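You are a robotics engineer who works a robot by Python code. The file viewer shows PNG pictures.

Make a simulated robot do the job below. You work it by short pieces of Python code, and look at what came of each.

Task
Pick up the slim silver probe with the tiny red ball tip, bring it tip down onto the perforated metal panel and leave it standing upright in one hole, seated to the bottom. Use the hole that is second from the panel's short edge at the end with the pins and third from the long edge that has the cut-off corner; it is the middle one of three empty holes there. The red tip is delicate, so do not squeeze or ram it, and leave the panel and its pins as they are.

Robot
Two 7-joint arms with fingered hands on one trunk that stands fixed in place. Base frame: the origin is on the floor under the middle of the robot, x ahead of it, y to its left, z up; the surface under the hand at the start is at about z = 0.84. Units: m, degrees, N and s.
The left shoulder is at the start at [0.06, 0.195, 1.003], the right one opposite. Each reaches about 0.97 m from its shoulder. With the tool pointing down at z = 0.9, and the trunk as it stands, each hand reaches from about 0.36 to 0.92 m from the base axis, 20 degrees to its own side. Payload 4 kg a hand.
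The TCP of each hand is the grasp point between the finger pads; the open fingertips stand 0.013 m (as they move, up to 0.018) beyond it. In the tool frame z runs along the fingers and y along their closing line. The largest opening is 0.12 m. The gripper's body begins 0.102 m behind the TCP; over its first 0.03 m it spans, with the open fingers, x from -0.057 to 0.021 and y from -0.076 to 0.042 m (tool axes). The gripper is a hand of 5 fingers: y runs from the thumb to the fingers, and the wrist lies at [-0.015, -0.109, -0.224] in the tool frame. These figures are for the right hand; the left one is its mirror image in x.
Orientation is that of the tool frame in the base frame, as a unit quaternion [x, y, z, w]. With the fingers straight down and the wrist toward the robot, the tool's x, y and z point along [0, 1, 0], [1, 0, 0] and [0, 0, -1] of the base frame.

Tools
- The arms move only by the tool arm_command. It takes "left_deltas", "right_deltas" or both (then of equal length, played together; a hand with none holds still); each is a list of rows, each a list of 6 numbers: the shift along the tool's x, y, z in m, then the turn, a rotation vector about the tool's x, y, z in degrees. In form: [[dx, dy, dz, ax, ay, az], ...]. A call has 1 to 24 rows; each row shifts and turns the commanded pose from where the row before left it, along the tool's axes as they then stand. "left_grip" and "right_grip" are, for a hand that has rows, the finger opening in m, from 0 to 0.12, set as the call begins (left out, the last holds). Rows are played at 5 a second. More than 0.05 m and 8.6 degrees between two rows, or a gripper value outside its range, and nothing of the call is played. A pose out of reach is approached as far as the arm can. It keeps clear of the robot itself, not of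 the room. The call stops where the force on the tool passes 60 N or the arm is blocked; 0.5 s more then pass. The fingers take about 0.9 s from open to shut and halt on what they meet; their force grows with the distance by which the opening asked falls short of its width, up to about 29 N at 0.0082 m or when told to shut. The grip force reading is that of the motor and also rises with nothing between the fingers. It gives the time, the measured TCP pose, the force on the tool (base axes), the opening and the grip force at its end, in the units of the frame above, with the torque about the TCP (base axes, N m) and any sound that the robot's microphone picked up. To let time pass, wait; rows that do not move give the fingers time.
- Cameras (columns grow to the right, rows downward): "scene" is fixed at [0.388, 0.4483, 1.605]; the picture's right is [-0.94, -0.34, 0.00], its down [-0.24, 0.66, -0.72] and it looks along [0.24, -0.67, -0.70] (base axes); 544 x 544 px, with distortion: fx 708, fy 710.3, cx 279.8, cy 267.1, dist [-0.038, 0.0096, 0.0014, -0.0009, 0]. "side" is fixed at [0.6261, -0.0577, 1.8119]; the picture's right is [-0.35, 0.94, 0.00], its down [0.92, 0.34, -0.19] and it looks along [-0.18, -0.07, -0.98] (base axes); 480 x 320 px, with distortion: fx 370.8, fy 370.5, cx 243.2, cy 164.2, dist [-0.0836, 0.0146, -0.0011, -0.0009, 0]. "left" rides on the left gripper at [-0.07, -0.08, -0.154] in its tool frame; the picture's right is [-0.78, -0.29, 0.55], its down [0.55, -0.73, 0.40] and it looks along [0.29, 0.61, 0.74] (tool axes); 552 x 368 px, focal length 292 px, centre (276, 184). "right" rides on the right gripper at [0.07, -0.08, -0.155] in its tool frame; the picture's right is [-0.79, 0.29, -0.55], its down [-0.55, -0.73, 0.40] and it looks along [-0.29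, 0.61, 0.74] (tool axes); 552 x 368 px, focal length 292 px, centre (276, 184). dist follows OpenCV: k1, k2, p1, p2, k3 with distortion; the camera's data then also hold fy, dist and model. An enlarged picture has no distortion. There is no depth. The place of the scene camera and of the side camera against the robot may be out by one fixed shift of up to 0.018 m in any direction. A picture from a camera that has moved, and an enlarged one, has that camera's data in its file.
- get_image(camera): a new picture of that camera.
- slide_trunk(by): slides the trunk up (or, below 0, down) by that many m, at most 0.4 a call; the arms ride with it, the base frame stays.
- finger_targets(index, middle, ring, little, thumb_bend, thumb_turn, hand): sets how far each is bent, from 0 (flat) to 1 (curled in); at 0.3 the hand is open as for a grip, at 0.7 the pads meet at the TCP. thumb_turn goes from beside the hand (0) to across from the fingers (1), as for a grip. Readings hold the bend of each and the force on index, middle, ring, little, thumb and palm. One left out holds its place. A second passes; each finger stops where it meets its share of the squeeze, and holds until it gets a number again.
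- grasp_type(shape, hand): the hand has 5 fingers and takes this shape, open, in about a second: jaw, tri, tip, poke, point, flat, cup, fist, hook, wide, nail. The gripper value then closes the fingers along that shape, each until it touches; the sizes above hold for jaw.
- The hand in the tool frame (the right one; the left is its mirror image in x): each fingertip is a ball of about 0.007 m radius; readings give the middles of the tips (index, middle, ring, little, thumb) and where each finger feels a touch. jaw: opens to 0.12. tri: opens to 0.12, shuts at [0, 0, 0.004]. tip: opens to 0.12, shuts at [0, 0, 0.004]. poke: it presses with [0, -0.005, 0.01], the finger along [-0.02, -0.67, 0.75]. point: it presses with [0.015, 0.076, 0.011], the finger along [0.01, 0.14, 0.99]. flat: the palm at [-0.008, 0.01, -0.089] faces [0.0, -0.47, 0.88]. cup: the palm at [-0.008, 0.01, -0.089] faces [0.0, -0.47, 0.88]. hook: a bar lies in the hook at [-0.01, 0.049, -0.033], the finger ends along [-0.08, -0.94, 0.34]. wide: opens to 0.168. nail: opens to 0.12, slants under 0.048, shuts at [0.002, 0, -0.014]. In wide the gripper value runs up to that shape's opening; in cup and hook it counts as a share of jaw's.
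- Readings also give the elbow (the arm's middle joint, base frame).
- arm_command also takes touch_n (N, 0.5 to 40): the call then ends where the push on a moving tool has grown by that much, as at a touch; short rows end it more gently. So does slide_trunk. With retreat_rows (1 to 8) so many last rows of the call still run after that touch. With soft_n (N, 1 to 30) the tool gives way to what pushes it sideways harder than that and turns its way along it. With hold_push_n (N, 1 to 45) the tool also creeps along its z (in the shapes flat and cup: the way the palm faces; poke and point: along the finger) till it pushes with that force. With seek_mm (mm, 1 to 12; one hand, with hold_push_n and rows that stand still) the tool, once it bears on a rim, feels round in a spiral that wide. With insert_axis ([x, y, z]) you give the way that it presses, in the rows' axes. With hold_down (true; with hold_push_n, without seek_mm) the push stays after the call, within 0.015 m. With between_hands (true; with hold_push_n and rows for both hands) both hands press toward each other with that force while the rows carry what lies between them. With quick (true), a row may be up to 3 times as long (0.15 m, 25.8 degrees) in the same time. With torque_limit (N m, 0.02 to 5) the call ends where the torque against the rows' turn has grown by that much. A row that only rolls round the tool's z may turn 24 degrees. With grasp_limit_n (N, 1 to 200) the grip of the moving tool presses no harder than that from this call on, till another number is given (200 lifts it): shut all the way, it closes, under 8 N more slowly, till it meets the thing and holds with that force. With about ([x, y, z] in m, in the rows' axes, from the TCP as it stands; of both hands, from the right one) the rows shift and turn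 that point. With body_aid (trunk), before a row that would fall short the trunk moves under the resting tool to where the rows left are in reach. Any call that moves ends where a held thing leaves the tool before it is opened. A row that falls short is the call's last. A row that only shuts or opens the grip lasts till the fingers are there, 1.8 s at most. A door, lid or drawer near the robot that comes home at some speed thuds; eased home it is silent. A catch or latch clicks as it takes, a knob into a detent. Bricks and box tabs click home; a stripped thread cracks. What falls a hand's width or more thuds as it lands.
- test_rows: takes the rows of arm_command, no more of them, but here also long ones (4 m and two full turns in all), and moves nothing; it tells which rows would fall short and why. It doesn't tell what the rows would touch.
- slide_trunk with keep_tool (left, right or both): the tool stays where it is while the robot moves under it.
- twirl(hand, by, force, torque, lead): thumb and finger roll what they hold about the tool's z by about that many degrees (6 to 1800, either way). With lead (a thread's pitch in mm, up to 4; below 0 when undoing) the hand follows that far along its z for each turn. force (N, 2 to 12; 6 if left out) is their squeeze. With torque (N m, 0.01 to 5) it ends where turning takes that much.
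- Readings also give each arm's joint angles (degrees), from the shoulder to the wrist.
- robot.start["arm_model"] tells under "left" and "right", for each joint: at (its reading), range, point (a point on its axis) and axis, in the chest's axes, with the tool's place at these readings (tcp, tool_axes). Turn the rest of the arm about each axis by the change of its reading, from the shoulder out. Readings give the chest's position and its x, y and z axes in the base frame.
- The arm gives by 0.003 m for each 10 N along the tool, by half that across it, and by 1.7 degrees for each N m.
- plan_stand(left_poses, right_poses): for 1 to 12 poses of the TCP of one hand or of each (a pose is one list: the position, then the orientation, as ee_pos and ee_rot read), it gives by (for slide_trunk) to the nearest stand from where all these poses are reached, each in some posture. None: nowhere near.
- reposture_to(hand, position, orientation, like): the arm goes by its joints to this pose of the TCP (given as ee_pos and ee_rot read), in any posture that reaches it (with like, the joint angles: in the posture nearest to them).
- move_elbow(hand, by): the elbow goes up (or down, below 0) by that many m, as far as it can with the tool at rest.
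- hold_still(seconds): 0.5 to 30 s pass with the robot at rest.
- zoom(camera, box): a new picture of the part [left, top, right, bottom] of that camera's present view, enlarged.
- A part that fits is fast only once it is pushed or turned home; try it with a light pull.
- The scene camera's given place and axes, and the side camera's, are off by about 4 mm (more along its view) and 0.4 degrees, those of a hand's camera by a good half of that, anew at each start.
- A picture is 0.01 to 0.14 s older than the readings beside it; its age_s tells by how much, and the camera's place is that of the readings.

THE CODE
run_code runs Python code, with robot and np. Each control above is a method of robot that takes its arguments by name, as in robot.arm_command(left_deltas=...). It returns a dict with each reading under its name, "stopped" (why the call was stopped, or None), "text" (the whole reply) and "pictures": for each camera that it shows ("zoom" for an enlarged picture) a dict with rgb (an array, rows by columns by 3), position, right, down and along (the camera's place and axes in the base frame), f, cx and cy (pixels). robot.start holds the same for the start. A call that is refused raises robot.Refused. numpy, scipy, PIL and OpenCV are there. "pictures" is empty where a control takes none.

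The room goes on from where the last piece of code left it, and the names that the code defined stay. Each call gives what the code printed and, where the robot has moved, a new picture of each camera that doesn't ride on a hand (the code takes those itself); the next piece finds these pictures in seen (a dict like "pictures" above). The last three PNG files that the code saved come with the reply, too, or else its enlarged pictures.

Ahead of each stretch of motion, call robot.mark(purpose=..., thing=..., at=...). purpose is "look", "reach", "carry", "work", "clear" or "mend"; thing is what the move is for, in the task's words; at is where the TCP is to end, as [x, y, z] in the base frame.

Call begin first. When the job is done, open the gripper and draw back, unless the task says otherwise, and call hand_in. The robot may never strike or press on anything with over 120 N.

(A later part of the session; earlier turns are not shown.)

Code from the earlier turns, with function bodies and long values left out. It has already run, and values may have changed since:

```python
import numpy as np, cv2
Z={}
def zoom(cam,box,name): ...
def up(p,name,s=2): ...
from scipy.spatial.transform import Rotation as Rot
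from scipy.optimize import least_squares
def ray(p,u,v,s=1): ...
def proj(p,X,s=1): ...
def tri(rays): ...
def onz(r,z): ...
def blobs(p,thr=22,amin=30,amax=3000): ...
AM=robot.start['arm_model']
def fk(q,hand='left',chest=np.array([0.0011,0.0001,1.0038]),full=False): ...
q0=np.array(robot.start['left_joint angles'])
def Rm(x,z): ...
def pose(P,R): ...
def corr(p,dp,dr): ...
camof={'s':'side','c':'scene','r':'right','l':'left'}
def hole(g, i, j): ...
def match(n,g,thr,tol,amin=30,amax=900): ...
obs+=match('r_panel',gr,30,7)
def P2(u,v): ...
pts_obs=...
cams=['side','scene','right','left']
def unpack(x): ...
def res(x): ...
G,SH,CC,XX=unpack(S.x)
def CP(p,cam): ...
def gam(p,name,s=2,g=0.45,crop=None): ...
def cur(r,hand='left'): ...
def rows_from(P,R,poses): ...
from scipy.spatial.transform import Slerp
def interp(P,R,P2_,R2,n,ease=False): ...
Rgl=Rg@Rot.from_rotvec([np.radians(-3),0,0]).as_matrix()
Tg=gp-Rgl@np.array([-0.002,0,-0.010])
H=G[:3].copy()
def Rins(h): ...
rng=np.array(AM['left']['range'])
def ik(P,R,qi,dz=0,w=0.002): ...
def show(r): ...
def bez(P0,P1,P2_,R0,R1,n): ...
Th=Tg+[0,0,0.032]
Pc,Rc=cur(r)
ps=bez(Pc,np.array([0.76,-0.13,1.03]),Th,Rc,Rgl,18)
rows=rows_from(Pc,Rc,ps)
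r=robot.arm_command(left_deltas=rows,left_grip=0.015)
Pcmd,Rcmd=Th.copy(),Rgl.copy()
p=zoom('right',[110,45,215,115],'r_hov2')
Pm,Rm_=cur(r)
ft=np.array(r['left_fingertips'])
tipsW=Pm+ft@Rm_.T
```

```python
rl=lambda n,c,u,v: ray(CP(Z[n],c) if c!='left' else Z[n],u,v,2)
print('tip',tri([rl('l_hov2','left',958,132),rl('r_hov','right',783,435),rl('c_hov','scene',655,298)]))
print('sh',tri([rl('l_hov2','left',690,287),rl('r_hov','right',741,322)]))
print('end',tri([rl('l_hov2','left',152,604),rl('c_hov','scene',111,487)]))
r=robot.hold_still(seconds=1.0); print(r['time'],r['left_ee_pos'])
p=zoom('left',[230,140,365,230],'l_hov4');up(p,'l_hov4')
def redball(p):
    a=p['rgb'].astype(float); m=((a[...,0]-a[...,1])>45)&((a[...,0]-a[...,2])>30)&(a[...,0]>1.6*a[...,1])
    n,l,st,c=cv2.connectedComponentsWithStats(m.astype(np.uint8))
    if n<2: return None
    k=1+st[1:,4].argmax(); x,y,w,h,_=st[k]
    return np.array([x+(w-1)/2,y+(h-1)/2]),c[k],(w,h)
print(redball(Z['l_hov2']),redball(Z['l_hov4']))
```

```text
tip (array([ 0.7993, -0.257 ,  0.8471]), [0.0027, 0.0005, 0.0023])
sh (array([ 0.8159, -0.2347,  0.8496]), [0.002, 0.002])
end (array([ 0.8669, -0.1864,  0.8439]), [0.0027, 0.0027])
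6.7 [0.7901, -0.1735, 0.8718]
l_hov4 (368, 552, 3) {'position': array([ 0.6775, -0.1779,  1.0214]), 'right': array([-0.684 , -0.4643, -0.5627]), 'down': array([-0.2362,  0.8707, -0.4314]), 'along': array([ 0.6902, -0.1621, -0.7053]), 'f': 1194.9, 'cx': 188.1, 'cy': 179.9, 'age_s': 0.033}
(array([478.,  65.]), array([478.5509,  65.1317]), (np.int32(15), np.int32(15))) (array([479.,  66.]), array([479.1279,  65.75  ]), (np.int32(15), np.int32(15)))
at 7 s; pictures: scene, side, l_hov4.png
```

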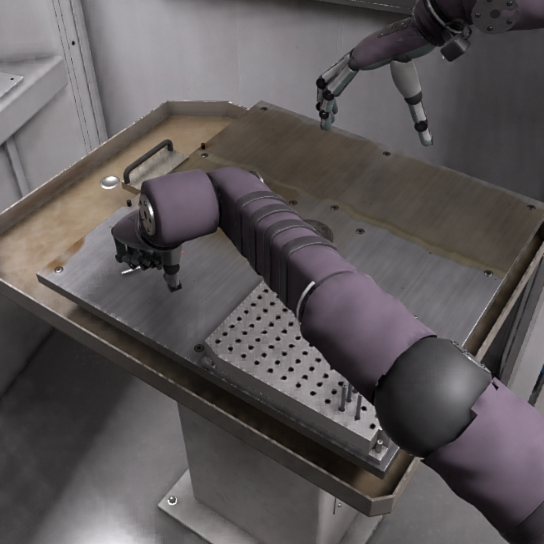

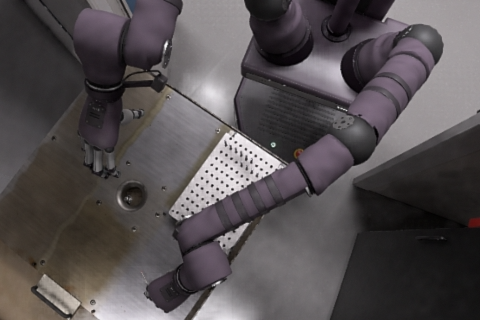

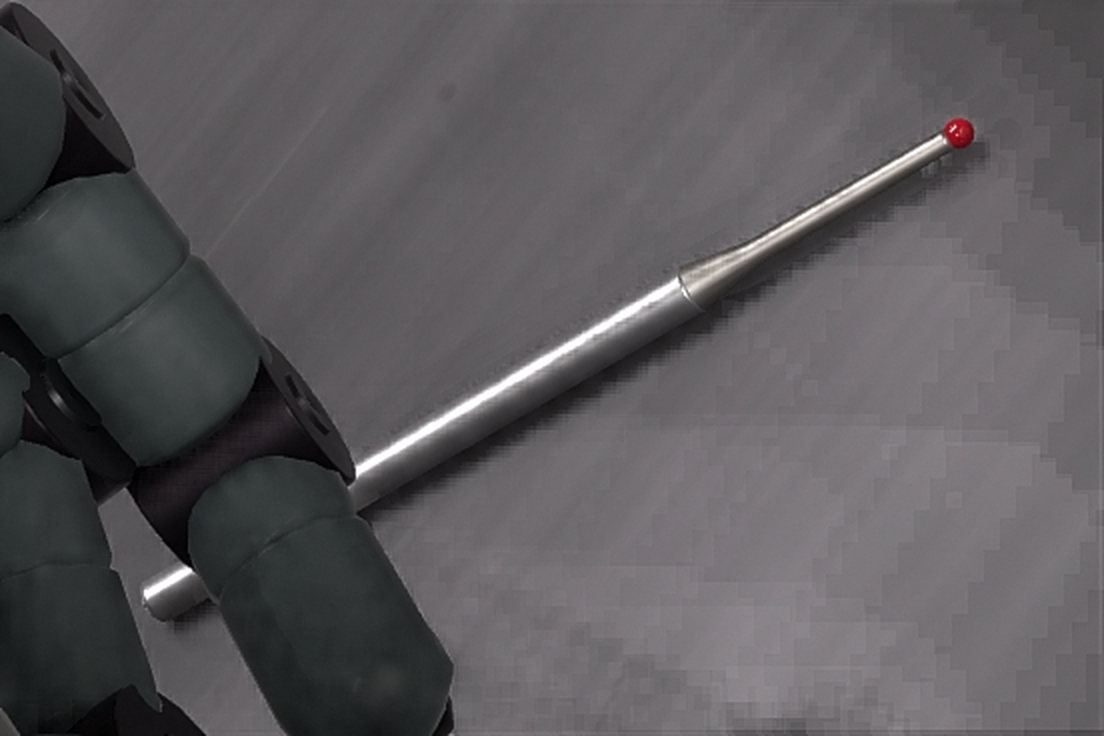

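```python
p=zoom('right',[165,85,235,135],'r_probe2');up(p,'r_probe2')
for z in (0.8497,):
    print('tip',onz(rl('l_hov2','left',958,132),z),onz(rl('r_hov','right',783,435),z),onz(rl('c_hov','scene',655,298),z))
    print('sh',onz(rl('l_hov2','left',690,287),z),onz(rl('r_hov','right',741,322),z))
    print('end',onz(rl('l_hov2','left',152,604),z),onz(rl('c_hov','scene',111,487),z))
Pm,Rm_=cur(r)
for nm,a,b in (('thumb knuckle face',(588,672),(302,314)),('mid DIP face',(264,210),(619,184)),('thumb tip',(472,408),(477,316)),('index tip',(388,135),(688,314))):
    X,e=tri([rl('l_hov3','left',*a),rl('r_hov2','right',*b)]);print(nm,Rm_.T@(X-Pm),e)
X,e=tri([rl('l_hov2','left',308,402),rl('r_hov2','right',846,320)]);print('index DIP',Rm_.T@(X-Pm),e)
X,e=tri([rl('l_hov2','left',83,95),rl('r_hov2','right',1020,207)]);print('index PIP',Rm_.T@(X-Pm),e)
for h in (-40,-30,-20,-10,0,10,20,30,45):
    Ri=Rins(h);Ti=H+[0,0,0.062]-Ri@np.array([0,0,-0.01])
    print(h,robot.plan_stand(right_poses=[pose(Ti,Ri),pose(Ti+[0,0,0.04],Ri)])['text'])
```

```text
r_probe2 (368, 552, 3) {'position': array([ 0.4533, -0.2674,  1.2333]), 'right': array([ 0.2938, -0.7848,  0.5456]), 'down': array([-0.7352, -0.5503, -0.3958]), 'along': array([ 0.6109, -0.2848, -0.7387]), 'f': 2150.9, 'cx': 835.4, 'cy': 728.6, 'age_s': 0.035}
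tip [ 0.7943 -0.2545  0.8497] [ 0.7975 -0.2572  0.8497] [ 0.8004 -0.2564  0.8497]
sh [ 0.8134 -0.2337  0.8497] [ 0.8184 -0.2352  0.8497]
end [ 0.8571 -0.1852  0.8497] [ 0.8662 -0.184   0.8497]
thumb knuckle face [-0.018  -0.0476 -0.0373] [0.0001, 0.0001]
mid DIP face [-0.0079 -0.0059 -0.0461] [0.0018, 0.0018]
thumb tip [-0.0113 -0.0216 -0.027 ] [0.0006, 0.0006]
index tip [-0.0088  0.0099 -0.0211] [0.0015, 0.0015]
index DIP [-0.0126  0.0322 -0.0223] [0.0019, 0.0019]
index PIP [-0.0111  0.0545 -0.0416] [0.0029, 0.0029]
-40 by: -0.3
-30 by: -0.3
-20 by: -0.3
-10 by: -0.3
0 by: -0.3
10 by: 0.0
20 by: 0.0
30 by: -0.2
45 by: -0.3
at 7 s; pictures: scene, side, r_probe2.png
```

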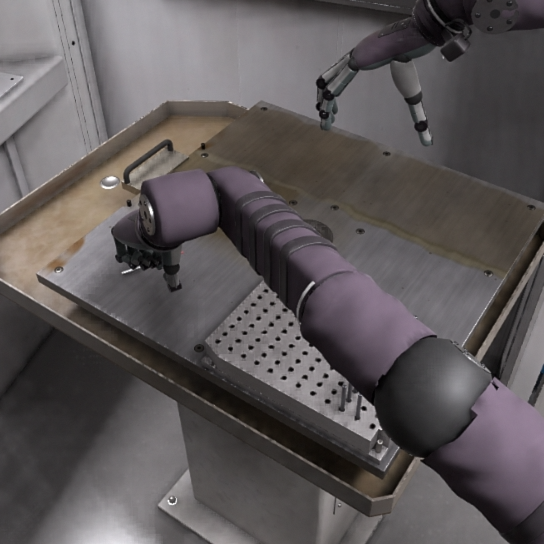

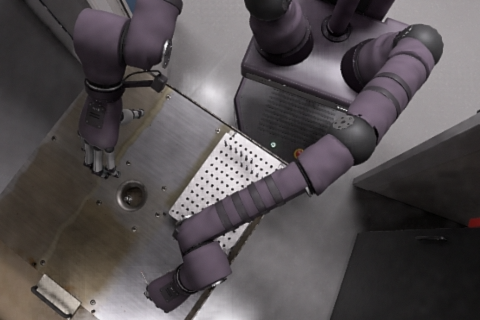

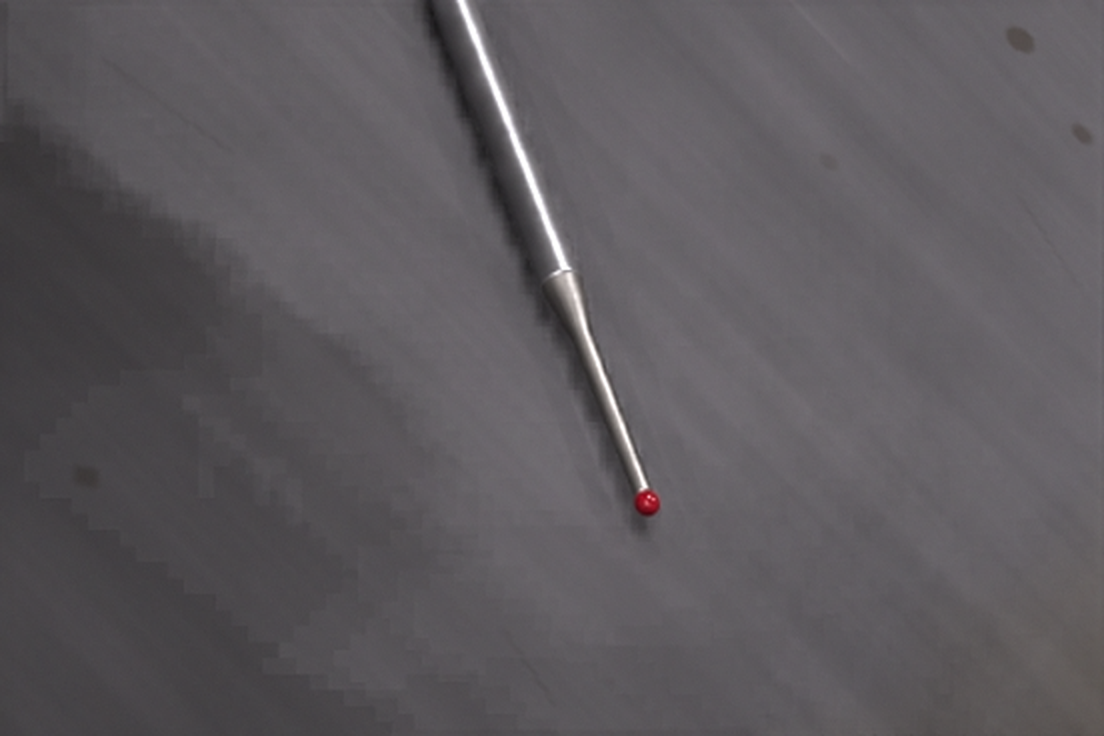

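```python
def ikh(hand,P,R,qi,dz=0,w=0.002,margin=0.1):
    rg=np.array(AM[hand]['range'])
    def f(q):
        p,T=fk(q,hand,chest=np.array([0.0011,0.0001,1.0038+dz]))
        return np.concatenate([(p-P)*100,Rot.from_matrix(R.T@T).as_rotvec()*30,(q-qi)*w])
    s=least_squares(f,np.clip(qi,rg[:,0]+margin+.01,rg[:,1]-margin-.01),bounds=(rg[:,0]+margin,rg[:,1]-margin),max_nfev=80);return s.x,np.linalg.norm(s.fun[:6])
tipP=np.array([0.7975,-0.2565,0.8497]);endP=np.array([0.862,-0.184,0.8497])
d2=(tipP-endP)/np.linalg.norm(tipP-endP)
Rg2=Rm(-d2,[0,0,-1])@Rot.from_rotvec([np.radians(-3),0,0]).as_matrix()
Tg2=endP+d2*0.012-Rg2@np.array([0.002,0,-0.010])
qr=np.array(robot.start['right_joint angles']);Pr,Rr=cur(r,'right')
for P_,R_ in interp(Pr,Rr,Tg2,Rg2,8): qr,e=ikh('right',P_,R_,qr)
print('grasp',qr.round(0),e)
for by in (-0.3,-0.2,0,0.08,0.16):
  for h in (-10,0,10,20):
    Ri=Rins(h);Ti=H+[0,0,0.062]-Ri@np.array([0,0,-0.01]);q=qr.copy();em=0
    for P_,R_ in interp(Tg2+[0,0,0.06],Rg2,Ti+[0,0,0.08],Ri,8)+[(Ti,Ri)]:
        q,e=ikh('right',P_,R_,q,by);em=max(em,e)
    pts=fk(q,'right',chest=np.array([0,0,1.004+by]),full=True)[2]
    print(by,h,q.round(0),round(em,2),round(e,2),pts[3].round(2),round(np.linalg.norm(pts[5]-pts[1]),3))
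```

```text
grasp [ -9.  67.  -1.  50. -64.  54.  82.] 0.0011369270394184685
-0.3 -10 [ -52.   76.   60.    2. -164.  115.  149.] 24.11 24.11 [0.25 0.06 0.87] 0.711
-0.3 0 [ -55.   73.   65.    2. -164.  115.  146.] 26.04 26.04 [0.23 0.06 0.89] 0.711
-0.3 10 [-116.  102. -115.  127.   42.   24.  109.] 1.6 0.0 [-0.06  0.13  0.76] 0.346
-0.3 20 [ -99.  116. -141.  128.   88.   50.   67.] 2.27 0.0 [0.03 0.16 0.7 ] 0.32
-0.2 -10 [  50.   62.   93.  147. -164.  115.  172.] 18.04 18.04 [ 0.29 -0.45  0.89] 0.297
-0.2 0 [  47.   65.   93.  147. -164.  115.  172.] 14.33 14.33 [ 0.3  -0.44  0.88] 0.297
-0.2 10 [-129.  -66.  -85.  147. -164.  111.  172.] 12.62 12.62 [ 0.29 -0.46  0.86] 0.297
-0.2 20 [-129.  -64.  -80.  147. -156.  105.  172.] 10.81 10.81 [ 0.29 -0.46  0.88] 0.305
0 -10 [  51.   75.   79.  147. -164.  115.  172.] 22.93 22.93 [ 0.3  -0.45  1.  ] 0.297
0 0 [  48.   77.   79.  147. -164.  115.  172.] 19.89 19.89 [ 0.32 -0.44  0.99] 0.297
0 10 [  46.   79.   78.  147. -164.  115.  172.] 17.37 17.37 [ 0.33 -0.42  0.98] 0.297
0 20 [  43.   81.   78.  147. -164.  115.  172.] 15.63 15.63 [ 0.34 -0.41  0.98] 0.297
0.08 -10 [  53.   81.   73.  147. -164.  115.  172.] 25.16 25.16 [ 0.3  -0.45  1.04] 0.297
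0.08 0 [  50.   82.   73.  147. -164.  115.  172.] 22.41 22.41 [ 0.31 -0.44  1.04] 0.297
0.08 10 [  48.   84.   73.  147. -164.  115.  172.] 20.2 20.2 [ 0.32 -0.42  1.03] 0.297
0.08 20 [  45.   85.   72.  147. -164.  115.  172.] 18.72 18.72 [ 0.33 -0.41  1.03] 0.297
0.16 -10 [  56.   86.   68.  147. -164.  115.  172.] 27.54 27.54 [ 0.29 -0.45  1.08] 0.297
0.16 0 [  53.   87.   68.  147. -164.  115.  172.] 25.08 25.08 [ 0.3  -0.44  1.08] 0.297
0.16 10 [  50.   87.   67.  147. -164.  115.  172.] 23.14 23.14 [ 0.31 -0.43  1.08] 0.297
0.16 20 [  47.   88.   67.  147. -164.  115.  172.] 21.87 21.87 [ 0.32 -0.41  1.08] 0.297
at 7 s; pictures: none, as the robot has not moved
```

```python
def Ry(a): return Rot.from_rotvec([0,np.radians(a),0]).as_matrix()
def Rdown(yaw): return Rm([-np.sin(np.radians(yaw)),np.cos(np.radians(yaw)),0],[0,0,-1])
gp2=endP+d2*0.045
Tg2=gp2-Rg2@np.array([0.002,0,-0.010])
ql0=np.array(r['left_joint angles']);Pl,Rl=cur(r,'left')
for yaw in (-20,-10,0):
  for rho in (35,45):
    Rr_h=Rdown(yaw)@Ry(rho); Rl_h=Rr_h@Ry(-90)
    Tr_h=np.array([0.64,-0.10,0.985]); Tl_h=Tr_h+Rr_h@np.array([0.039,0,-0.010])
    q=qr.copy()
    for P_,R_ in interp(Tg2,Rg2,Tr_h,Rr_h,6): q,e=ikh('right',P_,R_,q)
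    q2=ql0.copy()
    for P_,R_ in interp(Pl,Rl,Tl_h,Rl_h,6): q2,e2=ikh('left',P_,R_,q2)
    q3=q2.copy()
    for P_,R_ in interp(Tl_h,Rl_h,H+[0,0,0.064],Rdown(yaw),6): q3,e3=ikh('left',P_,R_,q3)
    print(yaw,rho,Rr_h[:,2].round(2),Rl_h[:,2].round(2),q.round(0),round(e,2),q2.round(0),round(e2,2),q3.round(0),round(e3,2))
yaw,rho=-10,40
Rr_h=Rdown(yaw)@Ry(rho); Rl_h=Rr_h@Ry(-90)
Tr_h=np.array([0.64,-0.10,0.985]); Tl_h=Tr_h+Rr_h@np.array([0.039,0,-0.010])
Tl_pre=Tl_h-Rl_h[:,2]*0.09
Th2=Tg2+[0,0,0.030]
N=20
psl=bez(Pcmd,np.array([0.76,-0.12,1.03]),Tl_pre,Rcmd,Rl_h,14); psl+= [psl[-1]]*(N-14)
psr=[(Pr,Rr)]*3+bez(Pr,np.array([0.79,-0.28,1.04]),Th2,Rr,Rg2,N-3)
rows_l=rows_from(Pcmd,Rcmd,psl);rows_r=rows_from(Pr,Rr,psr)
for rows in (rows_l,rows_r):
    a=np.array(rows);print(np.linalg.norm(a[:,:3],axis=1).max(),np.linalg.norm(a[:,3:],axis=1).max())
print([round(float(np.linalg.norm(a[0]-b[0])),2) for a,b in zip(psl,psr)],Tl_pre)
print(robot.test_rows(left_deltas=rows_l,right_deltas=rows_r)['text'])
print(robot.test_rows(left_deltas=rows_from(Pcmd,Rcmd,[(Tl_pre,Rl_h)]*4+[(Tl_h,Rl_h),(Tl_h,Rl_h),(H+[0,0,0.15],Rdown(yaw)),(H+[0,0,0.06],Rdown(yaw))]),
  right_deltas=rows_from(Pr,Rr,[(Pr,Rr),(Tg2,Rg2),(Tg2+[0,0,0.05],Rg2),(Tr_h,Rr_h),(Tr_h,Rr_h),(Tr_h+[0,-0.2,0.1],Rr_h),(Tr_h+[0,-0.2,0.1],Rr_h),(Tr_h+[0,-0.2,0.1],Rr_h)]))['text'])
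```

```text
-20 35 [ 0.2   0.54 -0.82] [-0.28 -0.77 -0.57] [   5.   14.    9.  123. -115.    6.  140.] 0.01 [19. 43. 52. 87. -4. 29. 12.] 0.0 [-39.  13.   5. 135. -74.  29.  83.] 0.0
-20 45 [ 0.24  0.66 -0.71] [-0.24 -0.66 -0.71] [  48.   23.   51.  123. -144.    9.  161.] 0.0 [ 9. 38. 43. 88. -9. 29. 17.] 0.0 [-40.  13.   3. 135. -74.  28.  83.] 0.0
-10 35 [ 0.1   0.56 -0.82] [-0.14 -0.81 -0.57] [ 12.  16.  24. 118. -53.   8.  73.] 0.0 [17. 36. 47. 97. -5. 15. 22.] 0.0 [-71.  16. -26. 134. -66.  29.  89.] 0.0
-10 45 [ 0.12  0.7  -0.71] [-0.12 -0.7  -0.71] [  4.  15.   5. 122. -78. -12. 101.] 0.0 [  2.  31.  33.  96. -11.  18.  30.] 0.0 [-63.  15. -18. 134. -69.  31.  90.] 0.0
0 35 [ 0.    0.57 -0.82] [ 0.   -0.82 -0.57] [ 32.  22.  48. 110. -34.  17.  42.] 0.0 [  5.  28.  33. 106.  -8.   2.  38.] 0.0 [-103.   37.  -60.  127.  -23.   23.   65.] 0.0
0 45 [ 0.    0.71 -0.71] [ 0.   -0.71 -0.71] [ 48.  30.  65. 112. -37.  15.  43.] 0.0 [-16.  25.  12. 104. -14.   8.  47.] 0.0 [-99.  32. -56. 129. -36.  24.  76.] 0.0
0.031691988660237334 6.554212801282579
0.03511489163044488 4.049371959285795
[0.36, 0.36, 0.35, 0.33, 0.31, 0.29, 0.26, 0.25, 0.24, 0.24, 0.26, 0.27, 0.29, 0.3, 0.31, 0.32, 0.33, 0.34, 0.34, 0.34] [ 0.656  -0.009   1.0756]
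every row is in reach
left fingertips at the last pose, as now bent (base frame): [[0.671, -0.003, 1.086], [0.656, 0.041, 1.105], [0.657, 0.058, 1.1], [0.658, 0.072, 1.094], [0.642, 0.004, 1.086]]
right fingertips at the last pose, as now bent (base frame): [[0.884, -0.26, 0.87], [0.873, -0.273, 0.87], [0.862, -0.286, 0.875], [0.852, -0.297, 0.893], [0.78, -0.175, 0.866]]
every row is in reach
left fingertips at the last pose, as now bent (base frame): [[0.466, -0.066, 0.96], [0.445, -0.051, 1.003], [0.446, -0.036, 1.013], [0.447, -0.022, 1.02], [0.437, -0.06, 0.96]]
right fingertips at the last pose, as now bent (base frame): [[0.706, -0.304, 1.087], [0.704, -0.317, 1.076], [0.702, -0.333, 1.069], [0.699, -0.356, 1.073], [0.573, -0.287, 1.085]]
at 7 s; pictures: scene, side
```

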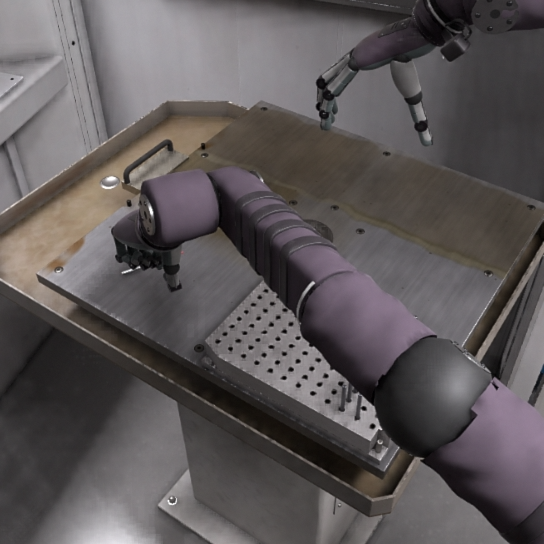

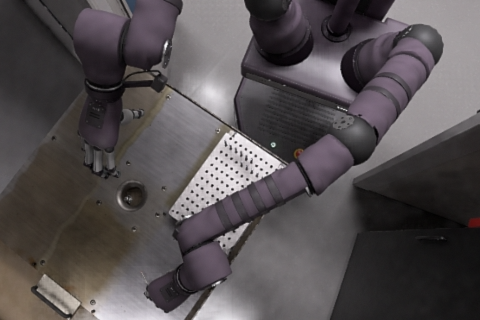

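```python
def show2(r,h):
    print({k[len(h)+1:]:v for k,v in r.items() if k.startswith(h)},r['stopped'],r['time'],r['chest position'])
    print([l for l in r['text'].split('\n') if not l.startswith(('left_','right_','chest','time','trunk'))])
robot.mark(purpose='reach',thing='slim silver probe',at=[float(a) for a in Tg2])
r=robot.grasp_type(shape='nail',hand='right')
r=robot.arm_command(left_deltas=rows_l,right_deltas=rows_r,right_grip=0.015)
show2(r,'left');show2(r,'right')
CMD={'left':(Tl_pre.copy(),Rl_h.copy()),'right':(Th2.copy(),Rg2.copy())}
print(Th2,Rot.from_matrix(Rg2).as_quat())
p=robot.get_image(camera='right')['pictures']['right'];Z['r_h']=p;up(p,'r_h')
p=zoom('right',[200,180,350,300],'r_h2');gam(p,'r_h2',g=0.7)
p=zoom('scene',[100,210,220,330],'c_h2');gam(p,'c_h2',g=0.7)
rh=r
```

```text
{'ee_pos': [0.6568, -0.0083, 1.0764], 'ee_rot': [0.694, 0.584, -0.323, 0.27], 'contact_force': [-1.0, 0.3, 0.7], 'wrist_torque': [0.04, 0.0, 0.02], 'finger_gap': 0.0153, 'grip_force': 0.0, 'shape': 'nail', 'bend': [0.72, 0.93, 0.95, 0.96, 0.53, 1.0], 'finger forces': [0.1, 0.1, 0.0, 0.0, 0.0, 0.1], 'fingertips': [[-0.002, 0.0153, -0.0123], [0.0089, -0.008, -0.0559], [0.0239, -0.0099, -0.066], [0.0378, -0.0105, -0.0733], [-0.0007, -0.0149, -0.0139]], 'joint angles': [18.0, 28.3, 45.6, 90.1, -1.7, 29.3, 19.5], 'elbow': [0.2495, 0.3249, 1.2709], "joints allow a turn about the tool's z of": [120.0, -110.0]} None 13.1 [0.0023, 0.0006, 1.0028]
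["left joints allow a turn about the tool's z of: [120.0, -110.0]", "right joints allow a turn about the tool's z of: [20.0, -90.0]"]
{'ee_pos': [0.8299, -0.2185, 0.8724], 'ee_rot': [0.912, 0.41, 0.009, 0.023], 'contact_force': [-0.4, 0.1, 0.3], 'wrist_torque': [-0.03, -0.01, 0.01], 'finger_gap': 0.0152, 'grip_force': 0.0, 'shape': 'nail', 'bend': [0.72, 0.93, 0.95, 0.96, 0.53, 1.0], 'finger forces': [0.0, 0.0, 0.0, 0.1, 0.0, 0.0], 'fingertips': [[0.0019, 0.0138, -0.0131], [-0.0081, -0.0079, -0.0556], [-0.0236, -0.0112, -0.0652], [-0.0369, -0.0107, -0.0728], [0.0008, -0.0149, -0.0137]], 'joint angles': [-11.7, 57.6, -6.3, 62.1, -61.2, 49.8, 82.9], 'elbow': [0.3747, -0.1894, 1.1699], "joints allow a turn about the tool's z of": [20.0, -90.0]} None 13.1 [0.0023, 0.0006, 1.0028]
["left joints allow a turn about the tool's z of: [120.0, -110.0]", "right joints allow a turn about the tool's z of: [20.0, -90.0]"]
[ 0.8312 -0.2195  0.8697] [0.912  0.4093 0.0107 0.0239]
r_h2 (368, 552, 3) {'position': array([ 0.8113, -0.1091,  1.0224]), 'right': array([-0.3236, -0.7609,  0.5624]), 'down': array([-0.8997,  0.0635, -0.4317]), 'along': array([ 0.2928, -0.6458, -0.7052]), 'f': 896.2, 'cx': 279.1, 'cy': 12.3, 'age_s': 0.048}
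c_h2 (544, 544, 3) {'position': array([0.388 , 0.4483, 1.605 ]), 'right': array([-0.9415, -0.3371,  0.    ]), 'down': array([-0.2351,  0.6566, -0.7167]), 'along': array([ 0.2416, -0.6747, -0.6974]), 'f': 3199.3, 'cx': 814.0, 'cy': 259.1, 'age_s': 0.021}
at 13 s; pictures: scene, side, r_h.png, r_h2.png, c_h2.png
```

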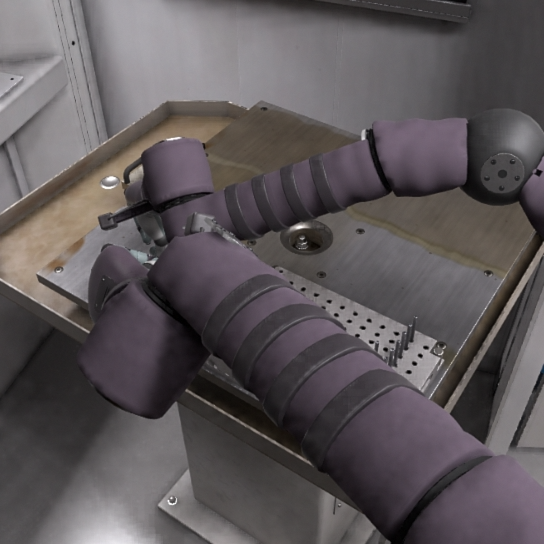

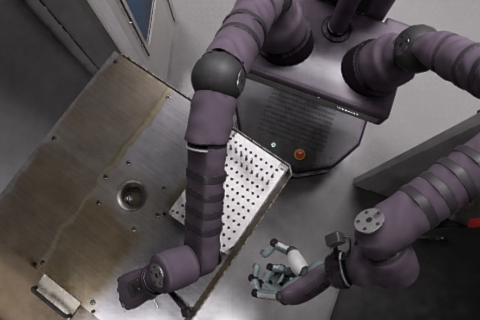

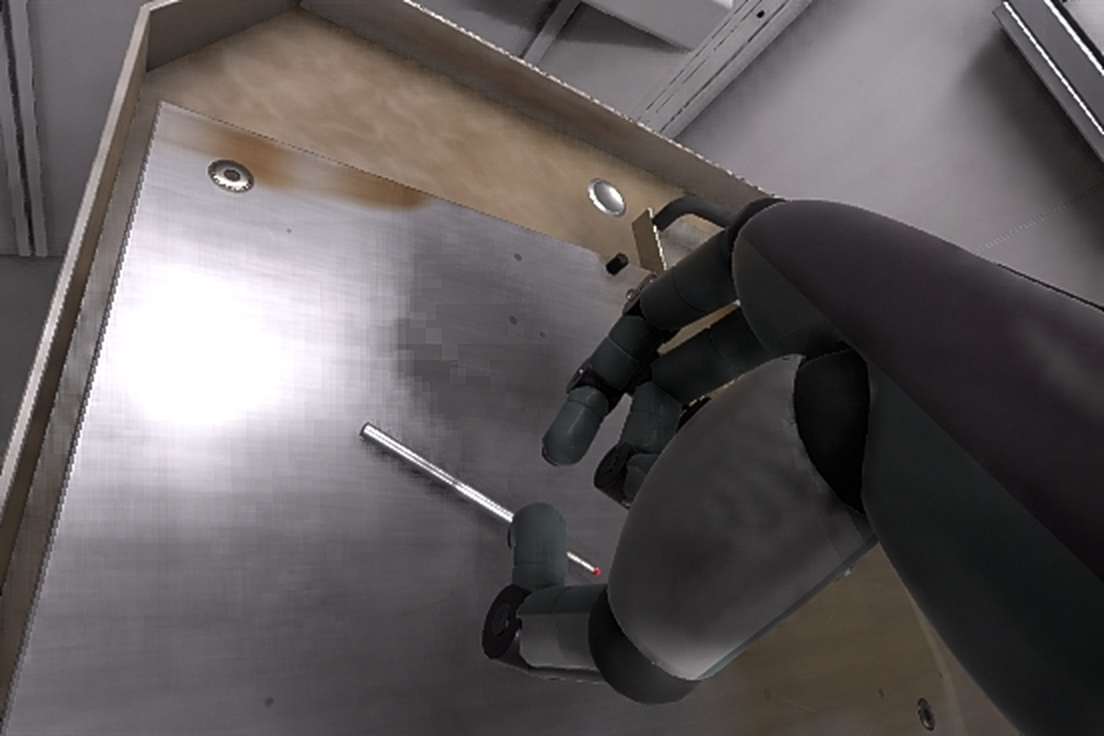

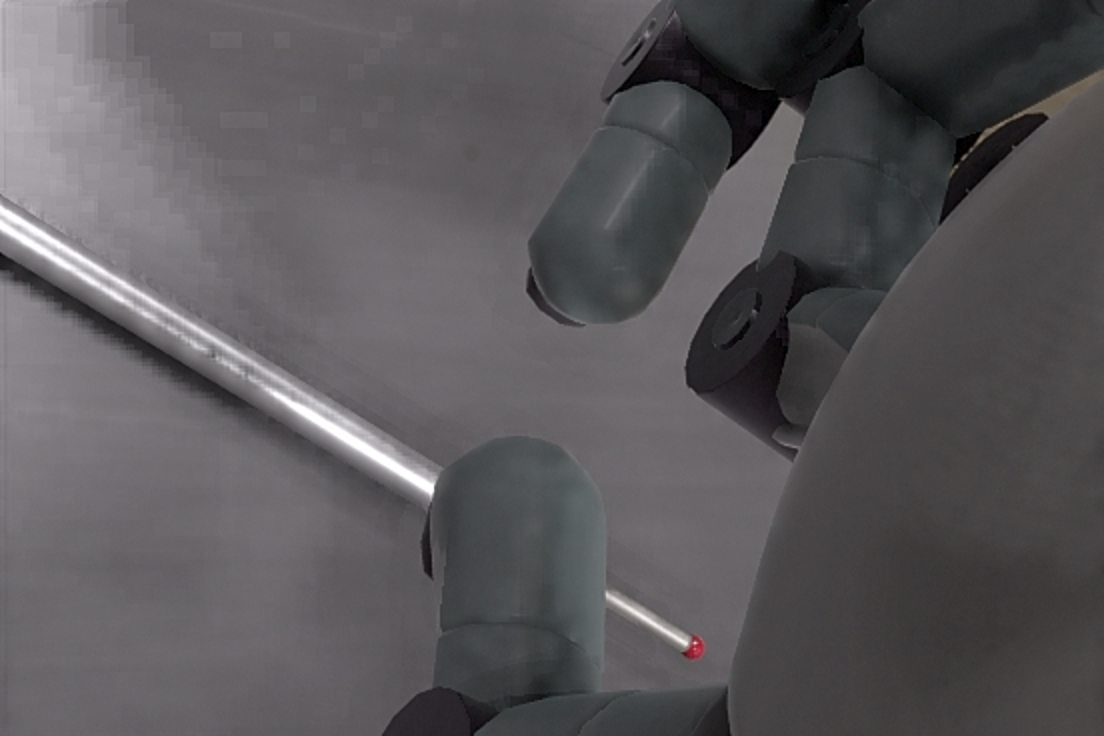

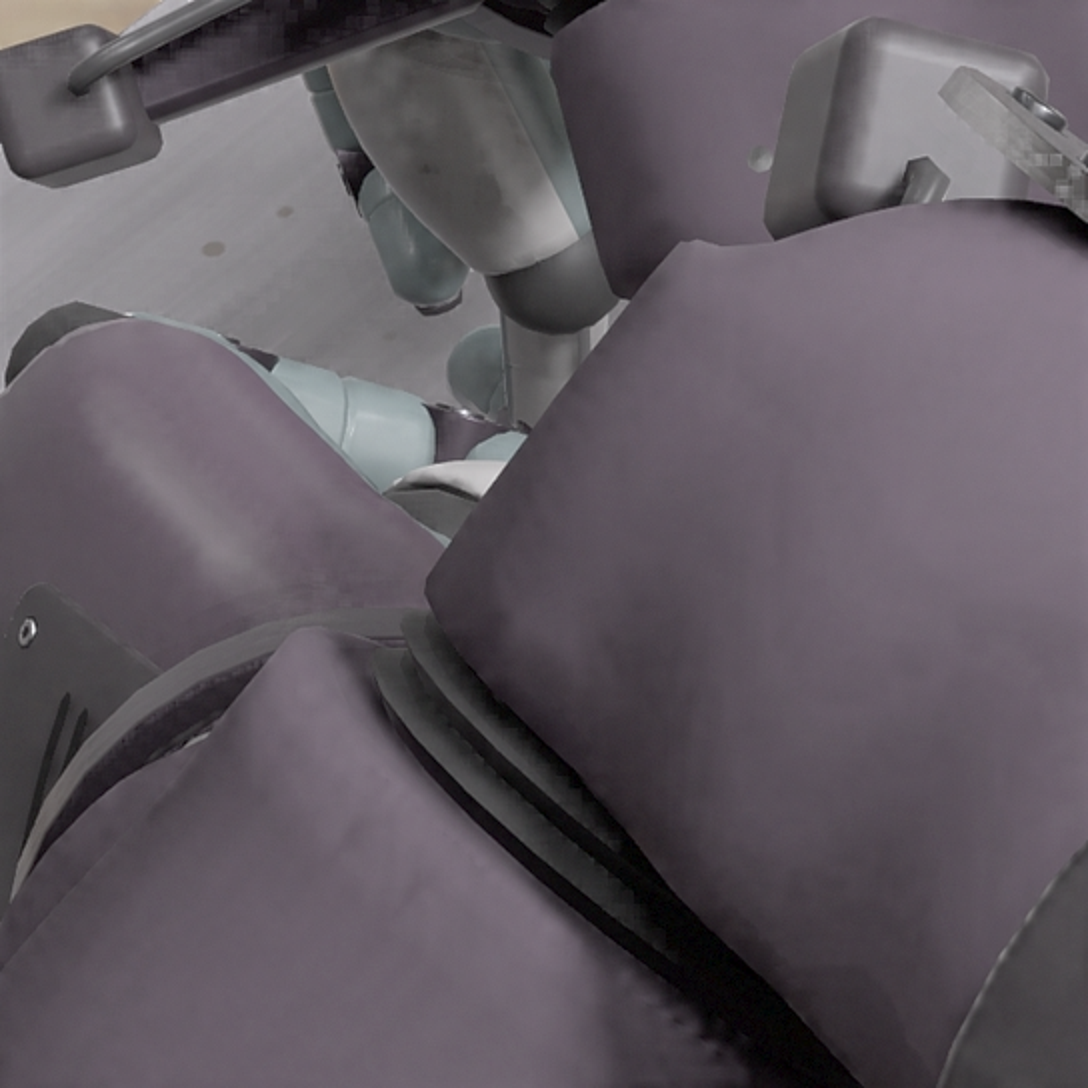

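```python
Pm,Rm_=cur(rh,'right'); ft=np.array(rh['right_fingertips']);tipsW=Pm+ft@Rm_.T
print(tipsW[[0,4]],proj(Z['r_h2'],tipsW[[0,4]],2),proj(Z['r_h2'],np.array([tipP,endP]),2),proj(Z['r_h'],np.array([tipP,endP]),2))
p=zoom('right',[165,195,315,305],'r_h3');gam(p,'r_h3',g=0.8)
p=robot.get_image(camera='left')['pictures']['left'];Z['l_h']=p;up(p,'l_h')
uv=proj(p,gp2);print(uv)
if 40<uv[0]<510 and 30<uv[1]<340:
    p=zoom('left',[int(uv[0]-46),int(uv[1]-31),int(uv[0]+46),int(uv[1]+31)],'l_h2');gam(p,'l_h2',g=0.7)
```

```text
[[ 0.841  -0.2258  0.8862]
 [ 0.8188 -0.2076  0.8853]] [[582.9279 269.7252]
 [506.8561 533.5118]] [[721.7383 677.5447]
 [  9.7697 258.4867]] [[604.9836 580.5513]
 [372.851  443.9202]]
r_h3 (368, 552, 3) {'position': array([ 0.8113, -0.1091,  1.0224]), 'right': array([-0.3236, -0.7609,  0.5624]), 'down': array([-0.8997,  0.0635, -0.4317]), 'along': array([ 0.2928, -0.6458, -0.7052]), 'f': 977.7, 'cx': 396.4, 'cy': -36.8, 'age_s': 0.048}
[302.7638 200.1445]
l_h2 (368, 552, 3) {'position': array([0.5901, 0.0752, 1.2289]), 'right': array([-0.4463, -0.8598,  0.2478]), 'down': array([-0.7166,  0.1776, -0.6745]), 'along': array([ 0.536 , -0.4787, -0.6954]), 'f': 1734.6, 'cx': 121.7, 'cy': 89.0, 'age_s': 0.046}
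at 13 s; pictures: r_h3.png, l_h.png, l_h2.png
```

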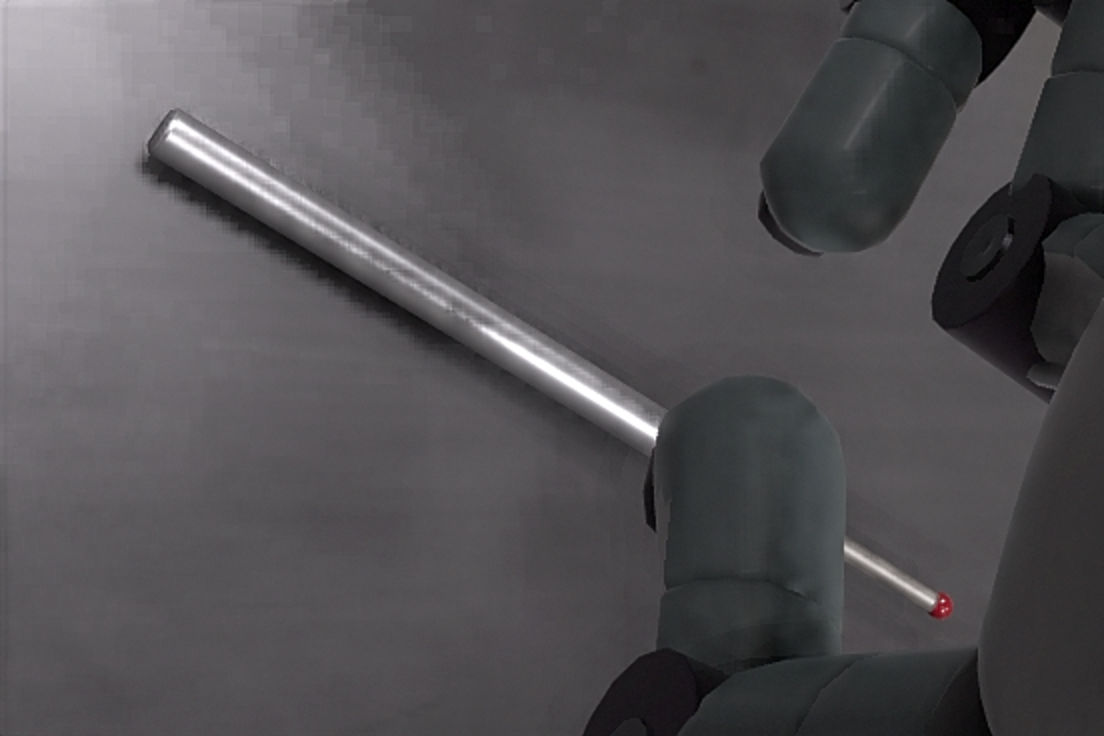

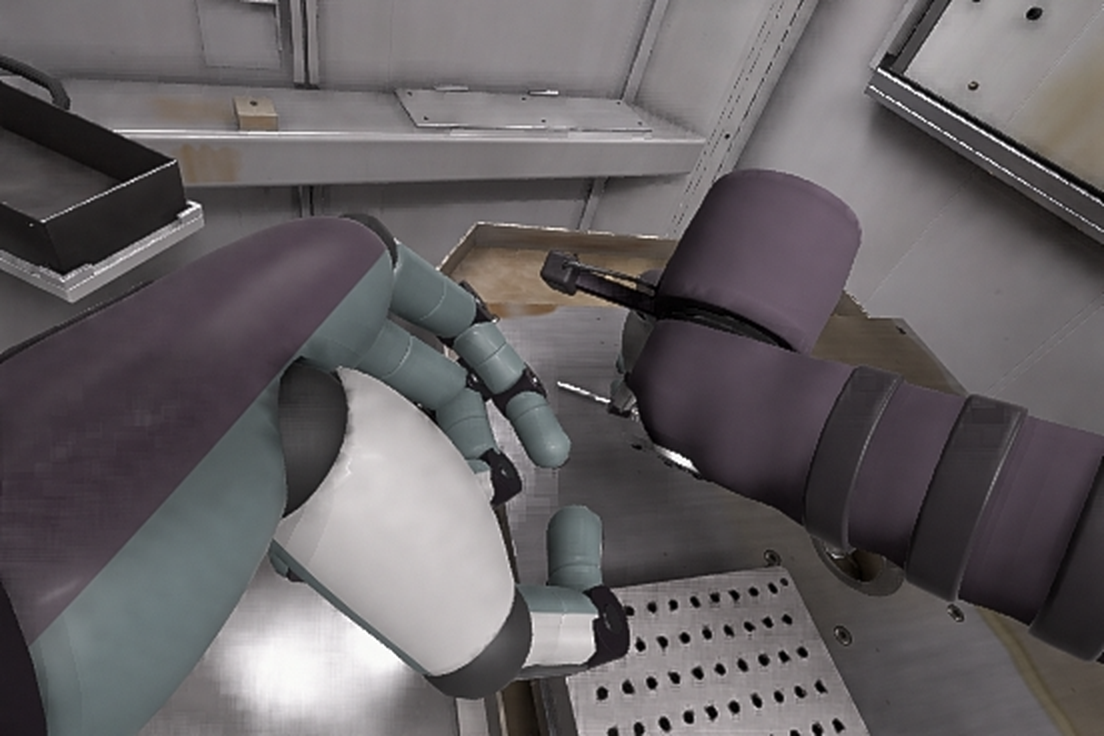

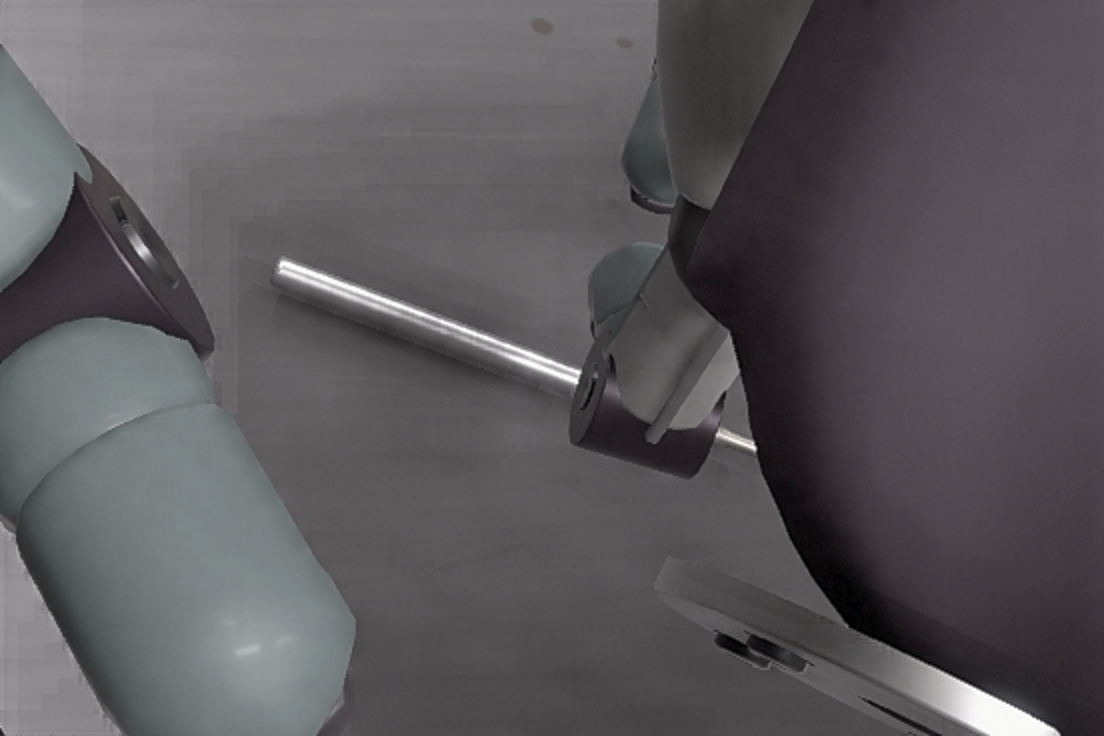

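```python
p=zoom('left',[290,270,440,368],'l_h3')
def corrc(p,dp,dr):
    # correction given in the camera's own axes
    M=np.stack([p['right'],p['down'],p['along']],1)
    return corr(p,M@dp,M@dr)
obs2=list(obs)
gl=G.copy()
print(proj(Z['l_h3'],hole(G,12,5)))
obs2+=match('l_h3',G,30,14,amin=30,amax=900)
po=list(pts_obs)+[('l_hov2',7,P2(958,132)),('l_hov2',8,P2(690,287)),('l_hov2',9,P2(153,603)),('r_hov',7,P2(783,435)),('r_probe2',7,P2(647,502)),('r_probe2',8,P2(560,277)),
 ('c_hov',7,P2(655,298)),('c_hov',9,P2(111,487)),('r_h3',7,P2(941,605)),('r_h3',9,P2(161,132)),('l_h2',9,P2(277,272)),
 ('r_probe2',10,P2(1020,40)),('r_h',10,P2(513,320)),('l_hov',10,P2(522,273)),('l_h2',10,P2(542,26)),('c_h2',10,P2(214,248)),
 ('r_probe2',11,P2(1082,133)),('r_h',11,P2(542,334)),('l_hov',11,P2(544,254)),('l_h2',11,P2(624,43)),('c_h2',11,P2(284,211)),
 ('l_hov',6,P2(1052,193)),('r_h',6,P2(926,714))]
shot={'r_probe':0,'r_panel':0,'l_edge':1,'l_hov':2,'l_hov2':2,'l_hov3':2,'r_hov':3,'r_probe2':3,'r_hov2':3,'r_h':4,'r_h2':4,'r_h3':4,'l_h2':5,'l_h3':5,'l_h':5}
Pl1=np.array([0.7902,-0.1736,0.8716]);Rl1=Rot.from_quat([0.895,0.445,0.012,0.022]).as_matrix()
tl=Pl1+np.array([[-0.002,0.0153,-0.0123],[-0.0007,-0.0149,-0.0139]])@Rl1.T
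fing=[('l_hov3',tl[0],P2(388,138)),('l_hov3',tl[1],P2(472,408)),('r_h2',tipsW[0],P2(600,255)),('r_h2',tipsW[4],P2(519,523))]
X1=np.vstack([XX,tipP,[0.817,-0.235,0.8497],endP,onz(ray(Z['r_h'],513,320,2),0.8475),onz(ray(Z['r_h'],542,334,2),0.8475)])
def unpack2(x):
    g=x[:6];sh=x[6:9];C={c:(x[9+6*i:12+6*i],x[12+6*i:15+6*i]) for i,c in enumerate(cams)}
    return g,sh,C,x[33:69].reshape(6,6),x[69:].reshape(-1,3)
def cal(p,cam,C,sh):
    return corrc(p,*C[cam]) if cam in('left','right') else corr(p,C[cam][0]+sh,C[cam][1])
def res2(x):
    g,sh,C,SS,X=unpack2(x);r_=[]
    PM={n:cal(Z[n],camof[n[0]],C,sh) for n in set([o[0] for o in obs2+po+fing])}
    PC={n:(corr(q,SS[shot[n],:3],SS[shot[n],3:]) if n in shot else q) for n,q in PM.items()}
    for n,ij,uv in obs2: r_+=list((proj(PC[n],hole(g,*ij))-uv)/0.8)
    for n,k,uv in po: r_+=list((proj(PC[n],X[k])-uv)/1.0)
    for n,Xw,uv in fing: r_+=list((proj(PM[n],Xw)-uv)/5.0)
    r_+=list(sh/0.010)
    for i,c in enumerate(cams):
        s=1 if i<2 else 0.7
        r_+=list(x[9+6*i:12+6*i]/(0.003*s))+list(x[12+6*i:15+6*i]/np.radians(0.27*s))
    r_+=list(SS[:,:3].ravel()/0.0005)+list(SS[:,3:].ravel()/np.radians(0.08))
    r_+=[(X[k,2]-X[2,2])/0.0003 for k in (0,1,7,8,9)]+[(X[k,2]-(X[2,2]-0.0023))/0.001 for k in (3,4,5,6)]+[(X[k,2]-(X[2,2]-0.0023))/0.0003 for k in (10,11)]
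    r_+=[(np.linalg.norm(X[0]-X[2])-np.linalg.norm(X[7]-X[9]))/0.0003]
    return np.array(r_)
x0=np.concatenate([G,SH,np.zeros(24),np.zeros(36),X1.ravel()])
S2=least_squares(res2,x0,loss='soft_l1',x_scale=0.001,max_nfev=40)
G2,SH2,C2,SS2,X2=unpack2(S2.x)
print('rms',np.sqrt(np.mean(S2.fun**2)),G2,SH2);print(C2);print(SS2);print(X2[7:])
print(S2.fun[2*len(obs2):2*len(obs2)+2*len(po)+8].round(1))
def CAL(p,cam): return cal(p,cam,C2,SH2)
q=CAL(Z['r_h3'],'right')
for z in (X2[9,2],):
    a=onz(ray(q,941,605,2),z);b=onz(ray(q,161,132,2),z);print(a,b,np.linalg.norm(a-b),Rm_.T@(a-Pm),Rm_.T@(b-Pm))
```

```text
l_h3 (368, 552, 3) {'position': array([0.5901, 0.0752, 1.2289]), 'right': array([-0.4463, -0.8598,  0.2478]), 'down': array([-0.7166,  0.1776, -0.6745]), 'along': array([ 0.536 , -0.4787, -0.6954]), 'f': 1075.4, 'cx': -51.5, 'cy': -309.1, 'age_s': 0.046}
[173.4886 124.8898]
l_h3 34
rms 2.9754546137927154 [ 0.4528 -0.0625  0.8801 -0.248   0.021   0.0159] [-0.0032  0.0039 -0.0039]
{'side': (array([-0.0005,  0.002 ,  0.0021]), array([0.0029, 0.0001, 0.0021])), 'scene': (array([ 0.0002, -0.0015, -0.0027]), array([ 0.0015, -0.0012,  0.0004])), 'right': (array([-0.0017,  0.002 ,  0.0052]), array([-0.0014,  0.0006, -0.0009])), 'left': (array([-0.0032, -0.0003, -0.0005]), array([-0.0023,  0.0016,  0.0021]))}
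[[-0.0001 -0.0001 -0.0003 -0.0008  0.0012 -0.0001]
 [-0.0001  0.0002 -0.0001  0.001   0.0003  0.0006]
 [ 0.0001 -0.0002  0.0001 -0.0005 -0.0001  0.0001]
 [ 0.0001  0.0001  0.0001  0.0003 -0.0009  0.0004]
 [ 0.      0.0001 -0.      0.0003 -0.0002 -0.0003]
 [ 0.     -0.0002  0.0002 -0.0008 -0.0003 -0.0012]]
[[ 0.8018 -0.257   0.843 ]
 [ 0.8217 -0.2349  0.8433]
 [ 0.8676 -0.1843  0.8432]
 [ 0.9076 -0.2605  0.8408]
 [ 0.9005 -0.2735  0.8408]]
[ -0.3  -0.   -0.4   0.1   0.2   0.4   0.5   0.4   0.5  -0.1   0.6   0.3
   0.9  -0.1  -0.9  -0.1   0.2  -0.1   0.   -0.2   0.1  -0.1   0.    0.1
  -0.    0.1  -0.3  -0.3  -0.1  -0.2  -0.6   0.2   0.    0.2   0.3  -0.3
  -0.5   0.5   0.2  -0.    0.   -0.4  -0.3  -0.5   0.3   1.1   0.2   0.3
   0.2   0.1   0.3  -0.2   0.   -0.   -0.5  -0.3   0.1  -0.3  -0.1  -0.1
   0.2  -0.    0.3   0.2  -0.1   0.   -0.1  -0.   -0.1  -0.1  -0.2  -0.5
  -0.1  -0.2   0.3   0.   -0.3  -0.9 -69.9  24.7   0.1   0.1  -0.8   0.4
  -0.   -0.1   0.4   0.2]
[ 0.8017 -0.2569  0.8432] [ 0.8676 -0.1844  0.8432] 0.0979410036186359 [-0.0474  0.003   0.0295] [0.0506 0.0041 0.0293]
at 13 s; pictures: l_h3.png
```

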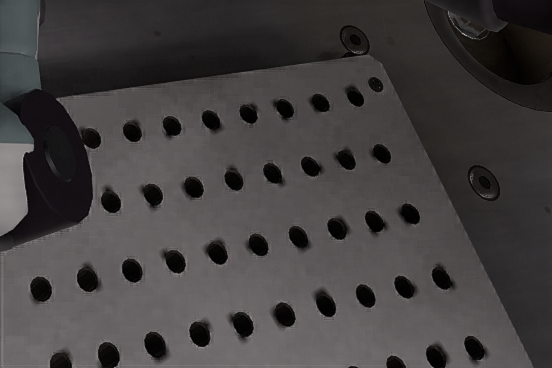

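```python
po=[o for o in po if not(o[0]=='r_h' and o[1]==6)]
S2=least_squares(res2,S2.x,loss='soft_l1',x_scale=0.001,max_nfev=40)
G2,SH2,C2,SS2,X2=unpack2(S2.x)
print('rms',np.sqrt(np.mean(S2.fun**2)),G2,SH2);print(C2);print(X2[7:])
cov=np.linalg.inv(S2.jac.T@S2.jac);print(np.sqrt(np.diag(cov))[[0,1,2,69+27,69+28,69+29]])
q=CAL(Z['r_h3'],'right')
z=X2[9,2]
tipP=onz(ray(q,941,605,2),z);endP=onz(ray(q,161,132,2),z);print(tipP,endP,np.linalg.norm(tipP-endP),Rm_.T@(tipP-Pm),Rm_.T@(endP-Pm))
d2=(tipP-endP)/np.linalg.norm(tipP-endP)
print(np.degrees(np.arctan2(-d2[1],-d2[0])),np.degrees(np.arctan2(Rm_[1,0],Rm_[0,0])))
# rod diameter
o,d=ray(q,161,132,2);print('dia',np.hypot(178-146,110-152)/(2*q['f'])*((endP-o)@q['along']))
```

```text
rms 0.4038707560543018 [ 0.4528 -0.0624  0.8801 -0.248   0.021   0.0159] [-0.0033  0.0038 -0.004 ]
{'side': (array([-0.0004,  0.0019,  0.0021]), array([0.0032, 0.0002, 0.0021])), 'scene': (array([ 0.0001, -0.0014, -0.0028]), array([ 0.0015, -0.0014,  0.0004])), 'right': (array([-0.0017,  0.002 ,  0.0052]), array([-0.0014,  0.0007, -0.0015])), 'left': (array([-0.0032, -0.0003, -0.0005]), array([-0.0021,  0.0014,  0.0024]))}
[[ 0.8018 -0.2571  0.843 ]
 [ 0.8217 -0.2349  0.8433]
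 [ 0.8676 -0.1843  0.8432]
 [ 0.9077 -0.2605  0.8408]
 [ 0.9006 -0.2735  0.8408]]
[0.0008 0.0007 0.001  0.0007 0.0007 0.001 ]
[ 0.8018 -0.257   0.8432] [ 0.8676 -0.1844  0.8432] 0.09796899788043367 [-0.0474  0.0031  0.0295] [0.0506 0.0041 0.0293]
47.79170093714149 48.410234988074734
dia 0.0050305905300709105
at 13 s; pictures: none, as the robot has not moved
```

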